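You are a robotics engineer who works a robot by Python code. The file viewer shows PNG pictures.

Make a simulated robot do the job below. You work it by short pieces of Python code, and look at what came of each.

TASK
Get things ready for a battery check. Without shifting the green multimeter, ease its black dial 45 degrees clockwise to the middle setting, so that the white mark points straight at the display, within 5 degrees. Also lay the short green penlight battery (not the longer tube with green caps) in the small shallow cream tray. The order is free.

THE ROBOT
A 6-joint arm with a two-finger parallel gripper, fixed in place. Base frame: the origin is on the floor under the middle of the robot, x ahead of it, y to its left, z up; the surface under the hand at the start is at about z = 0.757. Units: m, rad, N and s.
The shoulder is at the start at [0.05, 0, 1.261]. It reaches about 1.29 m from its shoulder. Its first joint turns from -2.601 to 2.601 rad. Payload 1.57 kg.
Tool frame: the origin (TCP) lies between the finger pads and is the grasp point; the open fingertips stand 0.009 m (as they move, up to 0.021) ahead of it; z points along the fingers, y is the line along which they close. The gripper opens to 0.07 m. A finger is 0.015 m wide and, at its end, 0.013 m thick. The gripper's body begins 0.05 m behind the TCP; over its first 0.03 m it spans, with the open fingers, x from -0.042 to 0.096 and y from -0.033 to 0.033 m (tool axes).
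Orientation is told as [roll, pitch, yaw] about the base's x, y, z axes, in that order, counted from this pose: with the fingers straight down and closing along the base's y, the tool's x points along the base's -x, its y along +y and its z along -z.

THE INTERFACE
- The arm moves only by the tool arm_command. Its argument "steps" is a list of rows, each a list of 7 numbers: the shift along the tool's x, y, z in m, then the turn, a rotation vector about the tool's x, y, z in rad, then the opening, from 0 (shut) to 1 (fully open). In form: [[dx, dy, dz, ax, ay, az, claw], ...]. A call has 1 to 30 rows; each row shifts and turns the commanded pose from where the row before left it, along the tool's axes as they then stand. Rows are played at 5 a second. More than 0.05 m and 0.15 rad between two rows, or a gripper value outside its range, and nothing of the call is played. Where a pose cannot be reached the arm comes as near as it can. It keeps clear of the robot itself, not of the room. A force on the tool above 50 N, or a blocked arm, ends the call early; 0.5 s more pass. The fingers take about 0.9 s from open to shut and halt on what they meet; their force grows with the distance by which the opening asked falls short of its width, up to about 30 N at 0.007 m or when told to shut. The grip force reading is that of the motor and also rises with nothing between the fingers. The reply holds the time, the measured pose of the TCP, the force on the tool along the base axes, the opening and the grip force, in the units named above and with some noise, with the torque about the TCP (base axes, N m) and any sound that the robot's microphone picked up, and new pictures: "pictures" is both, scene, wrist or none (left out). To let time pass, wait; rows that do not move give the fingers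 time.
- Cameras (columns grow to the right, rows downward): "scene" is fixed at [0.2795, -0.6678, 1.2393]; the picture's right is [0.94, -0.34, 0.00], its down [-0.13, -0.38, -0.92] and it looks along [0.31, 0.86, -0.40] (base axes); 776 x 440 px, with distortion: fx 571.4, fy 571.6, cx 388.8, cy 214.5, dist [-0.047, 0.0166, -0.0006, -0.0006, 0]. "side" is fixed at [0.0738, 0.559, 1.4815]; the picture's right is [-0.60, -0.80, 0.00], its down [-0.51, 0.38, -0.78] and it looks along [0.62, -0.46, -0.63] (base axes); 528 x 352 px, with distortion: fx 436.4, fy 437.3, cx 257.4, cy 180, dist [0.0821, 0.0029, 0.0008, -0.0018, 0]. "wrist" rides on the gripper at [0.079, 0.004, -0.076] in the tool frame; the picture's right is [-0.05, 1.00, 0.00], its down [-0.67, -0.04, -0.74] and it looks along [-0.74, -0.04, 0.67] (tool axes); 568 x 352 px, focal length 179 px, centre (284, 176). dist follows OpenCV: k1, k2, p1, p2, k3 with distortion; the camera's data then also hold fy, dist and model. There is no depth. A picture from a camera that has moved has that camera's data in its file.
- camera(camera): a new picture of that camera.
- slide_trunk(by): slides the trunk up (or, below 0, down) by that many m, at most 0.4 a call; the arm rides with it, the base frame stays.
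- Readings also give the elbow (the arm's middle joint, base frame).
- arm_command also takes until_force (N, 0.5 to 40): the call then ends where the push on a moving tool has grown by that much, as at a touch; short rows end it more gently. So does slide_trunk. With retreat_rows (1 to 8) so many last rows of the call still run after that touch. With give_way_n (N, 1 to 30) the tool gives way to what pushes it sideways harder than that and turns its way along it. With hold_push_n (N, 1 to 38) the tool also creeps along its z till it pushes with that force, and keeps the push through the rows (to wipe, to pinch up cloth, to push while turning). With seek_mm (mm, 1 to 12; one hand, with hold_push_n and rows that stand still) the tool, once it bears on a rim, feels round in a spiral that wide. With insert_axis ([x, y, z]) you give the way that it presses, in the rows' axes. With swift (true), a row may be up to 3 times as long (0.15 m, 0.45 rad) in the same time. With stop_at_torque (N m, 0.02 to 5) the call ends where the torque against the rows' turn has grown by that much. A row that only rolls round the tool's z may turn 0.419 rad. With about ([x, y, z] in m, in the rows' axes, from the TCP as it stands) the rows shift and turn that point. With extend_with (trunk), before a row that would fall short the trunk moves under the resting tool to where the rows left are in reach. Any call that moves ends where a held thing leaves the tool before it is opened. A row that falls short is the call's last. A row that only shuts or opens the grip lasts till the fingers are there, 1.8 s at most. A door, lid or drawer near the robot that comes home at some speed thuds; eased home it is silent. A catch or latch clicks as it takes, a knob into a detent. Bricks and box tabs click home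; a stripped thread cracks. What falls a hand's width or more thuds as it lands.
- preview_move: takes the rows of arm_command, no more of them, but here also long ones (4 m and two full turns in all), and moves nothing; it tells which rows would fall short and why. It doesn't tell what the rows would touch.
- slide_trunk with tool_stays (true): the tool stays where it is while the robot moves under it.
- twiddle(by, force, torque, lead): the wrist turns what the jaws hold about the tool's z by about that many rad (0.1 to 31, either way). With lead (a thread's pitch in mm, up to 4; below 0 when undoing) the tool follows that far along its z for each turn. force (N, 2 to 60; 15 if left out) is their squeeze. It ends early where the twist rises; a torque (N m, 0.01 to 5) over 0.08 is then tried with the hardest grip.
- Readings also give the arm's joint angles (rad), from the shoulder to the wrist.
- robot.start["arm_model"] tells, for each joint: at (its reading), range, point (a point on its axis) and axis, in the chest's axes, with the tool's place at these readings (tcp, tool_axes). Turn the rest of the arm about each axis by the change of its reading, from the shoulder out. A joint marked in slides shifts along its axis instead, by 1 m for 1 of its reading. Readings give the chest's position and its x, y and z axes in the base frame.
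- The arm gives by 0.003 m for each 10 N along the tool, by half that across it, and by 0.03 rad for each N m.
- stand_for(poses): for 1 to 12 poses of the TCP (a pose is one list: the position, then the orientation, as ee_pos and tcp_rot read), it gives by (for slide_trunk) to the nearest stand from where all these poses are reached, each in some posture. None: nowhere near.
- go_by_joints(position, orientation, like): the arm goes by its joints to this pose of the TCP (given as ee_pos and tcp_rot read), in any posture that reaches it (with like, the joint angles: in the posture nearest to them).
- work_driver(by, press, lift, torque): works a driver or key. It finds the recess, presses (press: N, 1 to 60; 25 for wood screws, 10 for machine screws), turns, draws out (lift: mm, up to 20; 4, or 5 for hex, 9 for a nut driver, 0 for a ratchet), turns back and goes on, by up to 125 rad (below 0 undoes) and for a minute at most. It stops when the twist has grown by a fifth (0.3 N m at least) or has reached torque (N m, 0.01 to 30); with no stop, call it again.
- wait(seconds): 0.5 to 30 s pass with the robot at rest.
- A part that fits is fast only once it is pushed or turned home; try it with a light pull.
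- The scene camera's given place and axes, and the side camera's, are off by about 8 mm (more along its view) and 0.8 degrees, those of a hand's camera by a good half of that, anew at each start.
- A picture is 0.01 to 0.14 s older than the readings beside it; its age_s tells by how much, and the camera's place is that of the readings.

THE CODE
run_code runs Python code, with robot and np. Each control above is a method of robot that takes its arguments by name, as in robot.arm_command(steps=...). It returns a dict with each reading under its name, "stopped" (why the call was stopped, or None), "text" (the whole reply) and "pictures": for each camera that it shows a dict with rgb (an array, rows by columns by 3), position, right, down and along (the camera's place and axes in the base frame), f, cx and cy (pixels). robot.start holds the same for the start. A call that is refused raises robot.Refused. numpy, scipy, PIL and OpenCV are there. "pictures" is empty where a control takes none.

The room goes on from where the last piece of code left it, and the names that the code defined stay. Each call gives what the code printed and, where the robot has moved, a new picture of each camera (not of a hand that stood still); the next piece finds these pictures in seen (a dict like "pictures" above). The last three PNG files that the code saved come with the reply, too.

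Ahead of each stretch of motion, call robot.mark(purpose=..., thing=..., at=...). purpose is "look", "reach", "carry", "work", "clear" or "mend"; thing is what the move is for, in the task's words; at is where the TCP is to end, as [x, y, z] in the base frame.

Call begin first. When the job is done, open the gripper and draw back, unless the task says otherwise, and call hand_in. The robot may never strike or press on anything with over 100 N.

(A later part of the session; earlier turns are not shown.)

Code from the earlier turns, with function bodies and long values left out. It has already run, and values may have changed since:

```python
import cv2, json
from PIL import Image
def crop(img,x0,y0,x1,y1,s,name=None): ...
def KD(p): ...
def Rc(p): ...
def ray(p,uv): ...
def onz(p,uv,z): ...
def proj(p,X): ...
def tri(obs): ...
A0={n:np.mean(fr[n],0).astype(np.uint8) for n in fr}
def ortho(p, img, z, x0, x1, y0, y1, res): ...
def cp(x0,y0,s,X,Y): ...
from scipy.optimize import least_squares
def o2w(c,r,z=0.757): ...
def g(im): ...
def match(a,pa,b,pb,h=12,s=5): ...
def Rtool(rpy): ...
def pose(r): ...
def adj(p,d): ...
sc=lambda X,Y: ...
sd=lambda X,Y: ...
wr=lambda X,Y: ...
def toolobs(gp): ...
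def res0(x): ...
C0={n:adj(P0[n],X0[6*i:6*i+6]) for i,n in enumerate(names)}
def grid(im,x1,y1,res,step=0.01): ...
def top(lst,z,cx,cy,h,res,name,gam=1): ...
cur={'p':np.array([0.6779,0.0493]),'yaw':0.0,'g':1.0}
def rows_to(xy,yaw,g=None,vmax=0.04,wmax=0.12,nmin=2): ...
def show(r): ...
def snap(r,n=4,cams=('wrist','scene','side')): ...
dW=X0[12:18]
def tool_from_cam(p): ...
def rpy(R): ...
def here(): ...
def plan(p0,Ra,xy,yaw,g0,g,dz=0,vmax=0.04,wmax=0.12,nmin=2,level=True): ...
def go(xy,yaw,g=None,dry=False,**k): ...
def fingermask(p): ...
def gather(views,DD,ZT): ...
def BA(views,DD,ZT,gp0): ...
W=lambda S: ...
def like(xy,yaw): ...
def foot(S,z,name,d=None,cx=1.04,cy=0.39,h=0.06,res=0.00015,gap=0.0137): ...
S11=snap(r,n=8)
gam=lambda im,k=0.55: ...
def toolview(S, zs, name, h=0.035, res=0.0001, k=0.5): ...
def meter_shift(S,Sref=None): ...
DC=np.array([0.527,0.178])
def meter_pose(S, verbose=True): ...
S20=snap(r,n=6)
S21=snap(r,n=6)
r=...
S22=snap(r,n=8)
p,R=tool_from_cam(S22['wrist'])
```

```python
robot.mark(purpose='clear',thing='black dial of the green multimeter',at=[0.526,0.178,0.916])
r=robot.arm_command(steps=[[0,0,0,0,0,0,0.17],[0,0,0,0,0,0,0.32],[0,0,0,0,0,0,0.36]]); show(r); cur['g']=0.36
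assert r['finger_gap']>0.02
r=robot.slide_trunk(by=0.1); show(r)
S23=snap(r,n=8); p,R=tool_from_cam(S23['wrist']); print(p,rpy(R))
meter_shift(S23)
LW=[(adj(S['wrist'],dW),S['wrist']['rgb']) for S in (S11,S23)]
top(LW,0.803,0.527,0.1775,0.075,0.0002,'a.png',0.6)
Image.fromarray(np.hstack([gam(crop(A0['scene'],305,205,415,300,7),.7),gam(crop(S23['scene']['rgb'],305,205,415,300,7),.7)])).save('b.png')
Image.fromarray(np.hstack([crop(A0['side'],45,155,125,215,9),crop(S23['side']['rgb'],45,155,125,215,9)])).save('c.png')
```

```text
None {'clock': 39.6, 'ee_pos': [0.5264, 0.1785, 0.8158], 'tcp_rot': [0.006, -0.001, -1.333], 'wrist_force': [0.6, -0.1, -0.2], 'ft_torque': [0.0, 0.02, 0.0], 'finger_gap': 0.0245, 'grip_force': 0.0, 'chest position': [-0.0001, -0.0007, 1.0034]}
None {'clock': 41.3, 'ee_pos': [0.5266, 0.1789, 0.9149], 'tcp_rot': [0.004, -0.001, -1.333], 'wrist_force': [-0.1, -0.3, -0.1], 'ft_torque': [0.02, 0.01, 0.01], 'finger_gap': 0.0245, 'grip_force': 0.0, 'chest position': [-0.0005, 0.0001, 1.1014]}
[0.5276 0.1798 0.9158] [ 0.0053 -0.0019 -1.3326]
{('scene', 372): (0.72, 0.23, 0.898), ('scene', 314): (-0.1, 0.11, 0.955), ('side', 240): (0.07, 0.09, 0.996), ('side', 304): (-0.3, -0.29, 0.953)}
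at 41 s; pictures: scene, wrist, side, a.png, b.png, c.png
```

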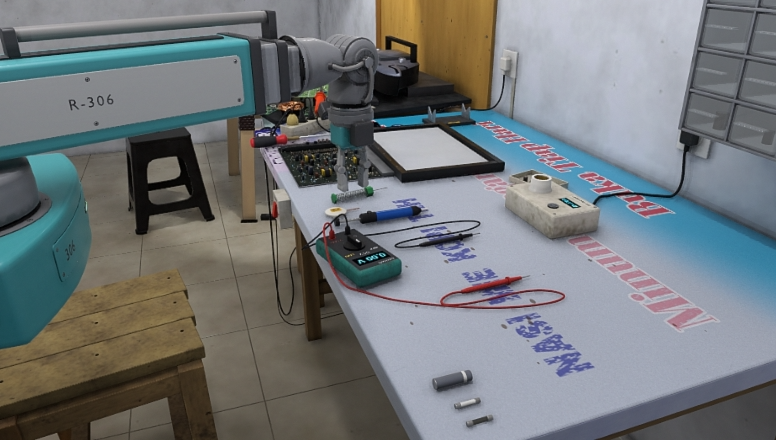

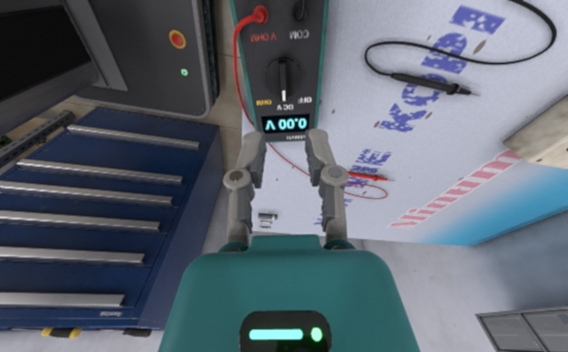

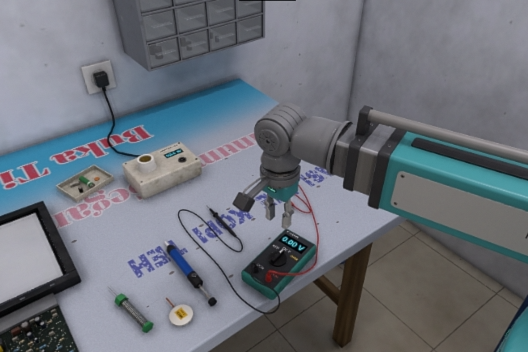

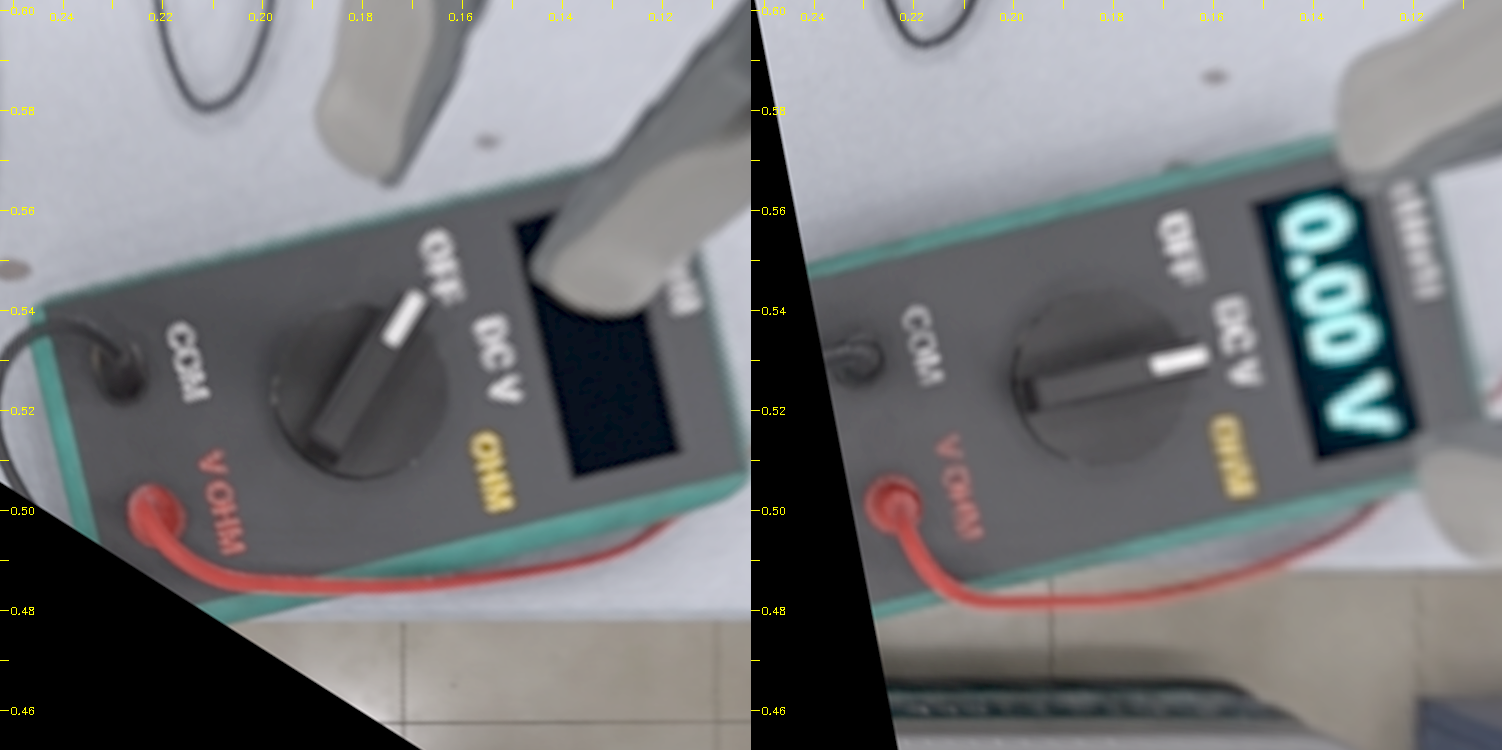

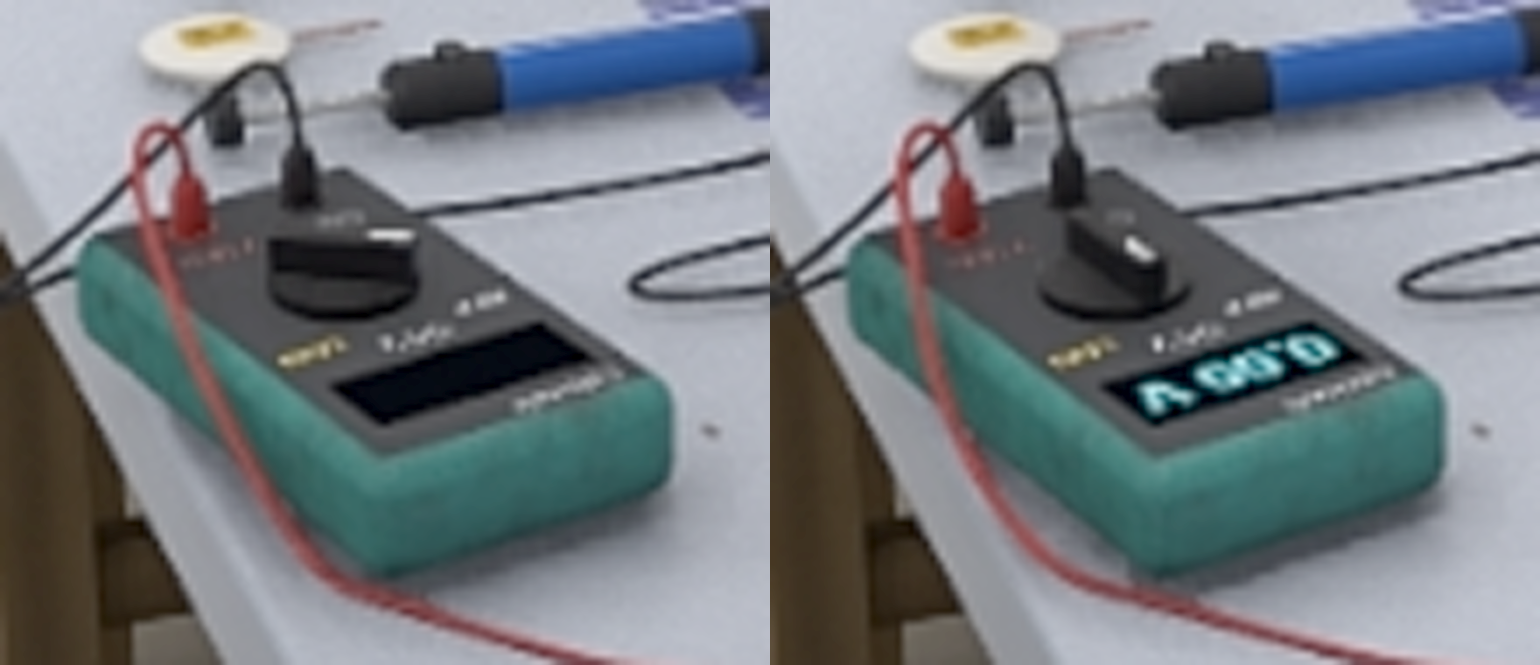

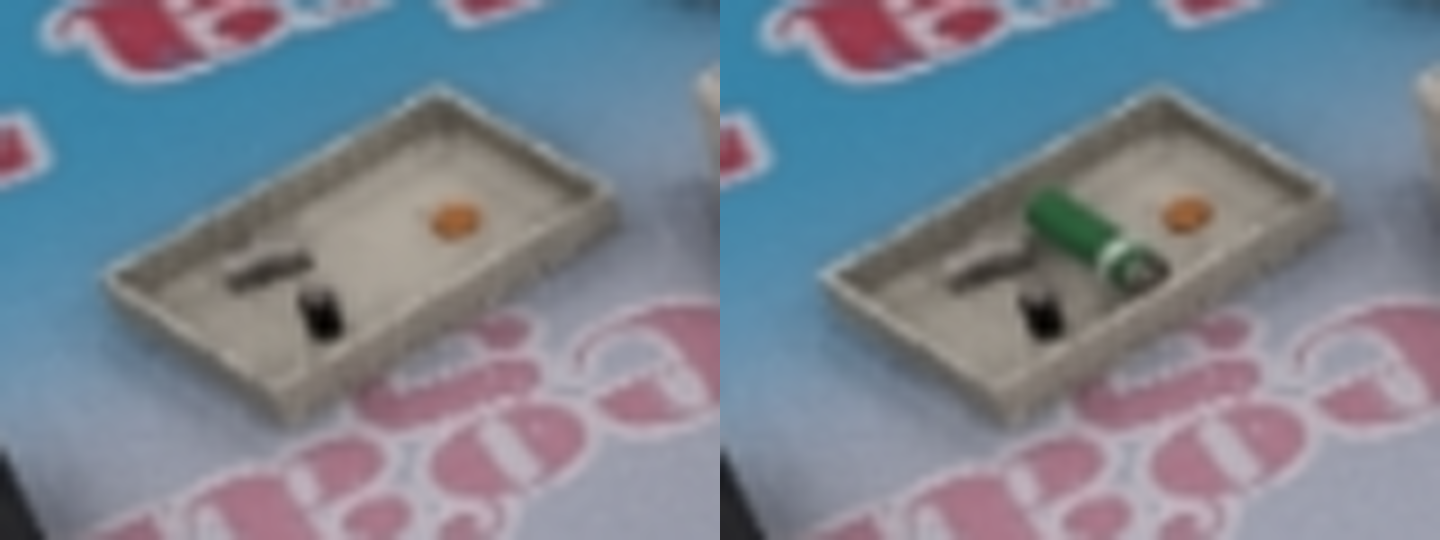

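```python
from scipy.ndimage import map_coordinates
c=C0['scene']; ax=np.radians(-75.6); e1=np.array([np.cos(ax),np.sin(ax)]); e2=np.array([-e1[1],e1[0]])
uu,vv=np.meshgrid(np.arange(0.024,0.078,0.001),np.arange(-0.034,0.0345,0.001)); uv=np.c_[uu.ravel(),vv.ravel()]
uv=uv[(uv[:,0]<0.034)|(uv[:,0]>0.064)]; Q=uv[:,:1]*e1+uv[:,1:]*e2
f=lambda im:cv2.GaussianBlur(cv2.cvtColor(im,cv2.COLOR_RGB2GRAY).astype(float),(0,0),0.5)**0.6
def samp(img,x):
    a=x[2]; P=Q@np.array([[np.cos(a),-np.sin(a)],[np.sin(a),np.cos(a)]]).T+DC+x[:2]; px=proj(c,np.c_[P,np.full(len(P),0.7905)])
    v=map_coordinates(img,[px[:,1],px[:,0]],order=3,prefilter=False); return (v-v.mean())/v.std()
a=samp(f(A0['scene']),np.zeros(3)); B=f(S23['scene']['rgb'])
s=least_squares(lambda x:samp(B,x)-a,[0,0,0],x_scale=[.001,.001,.02]); print('meter mm',s.x[:2]*1000,'deg',np.degrees(s.x[2]),'rms',np.sqrt(2*s.cost/len(a)))
o=ortho(adj(S23['wrist'],dW),S23['wrist']['rgb'],0.803,0.452,0.602,0.1025,0.2525,0.0002); gr=o.mean(2)
sub=gr[335:385,385:466]; m=sub>(sub.max()+np.median(sub))/2; yy,xx=np.nonzero(m); w,V=np.linalg.eigh(np.cov(xx,yy)); print('mark deg',np.degrees(np.arctan(-V[1,1]/V[0,1])))
gm=o[...,1].astype(float)-o[...,0]; xs=np.arange(100,380,10); ys=[]
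for x in xs:
    y0=int(272-(x-58)*0.253); col=np.clip(gm[y0-15:y0+15,x]-8,0,None); ys.append(y0-15+(col*np.arange(30)).sum()/col.sum())
print('edge deg',np.degrees(np.arctan(-np.polyfit(xs,ys,1)[0])))
def orange(im):
    q=im[170:190,85:105].astype(float); w=np.clip(q[...,0]-q[...,2]-35,0,None); yy,xx=np.mgrid[170:190,85:105]
    return onz(C0['side'],((w*xx).sum()/w.sum(),(w*yy).sum()/w.sum()),0.761)
print('orange disc shift mm',(orange(S23['side']['rgb'])-orange(A0['side']))*1000)
```

```text
meter mm [ 0.0365 -0.4371] deg 0.4555125478026864 rms 0.21699271541284437
mark deg 12.490458180065447
edge deg 13.929096866835376
orange disc shift mm [ 0.8921 -3.3104  0.    ]
at 41 s; pictures: none, as the robot has not moved
```

Request:
hand_in()

```text
Handed in.
```

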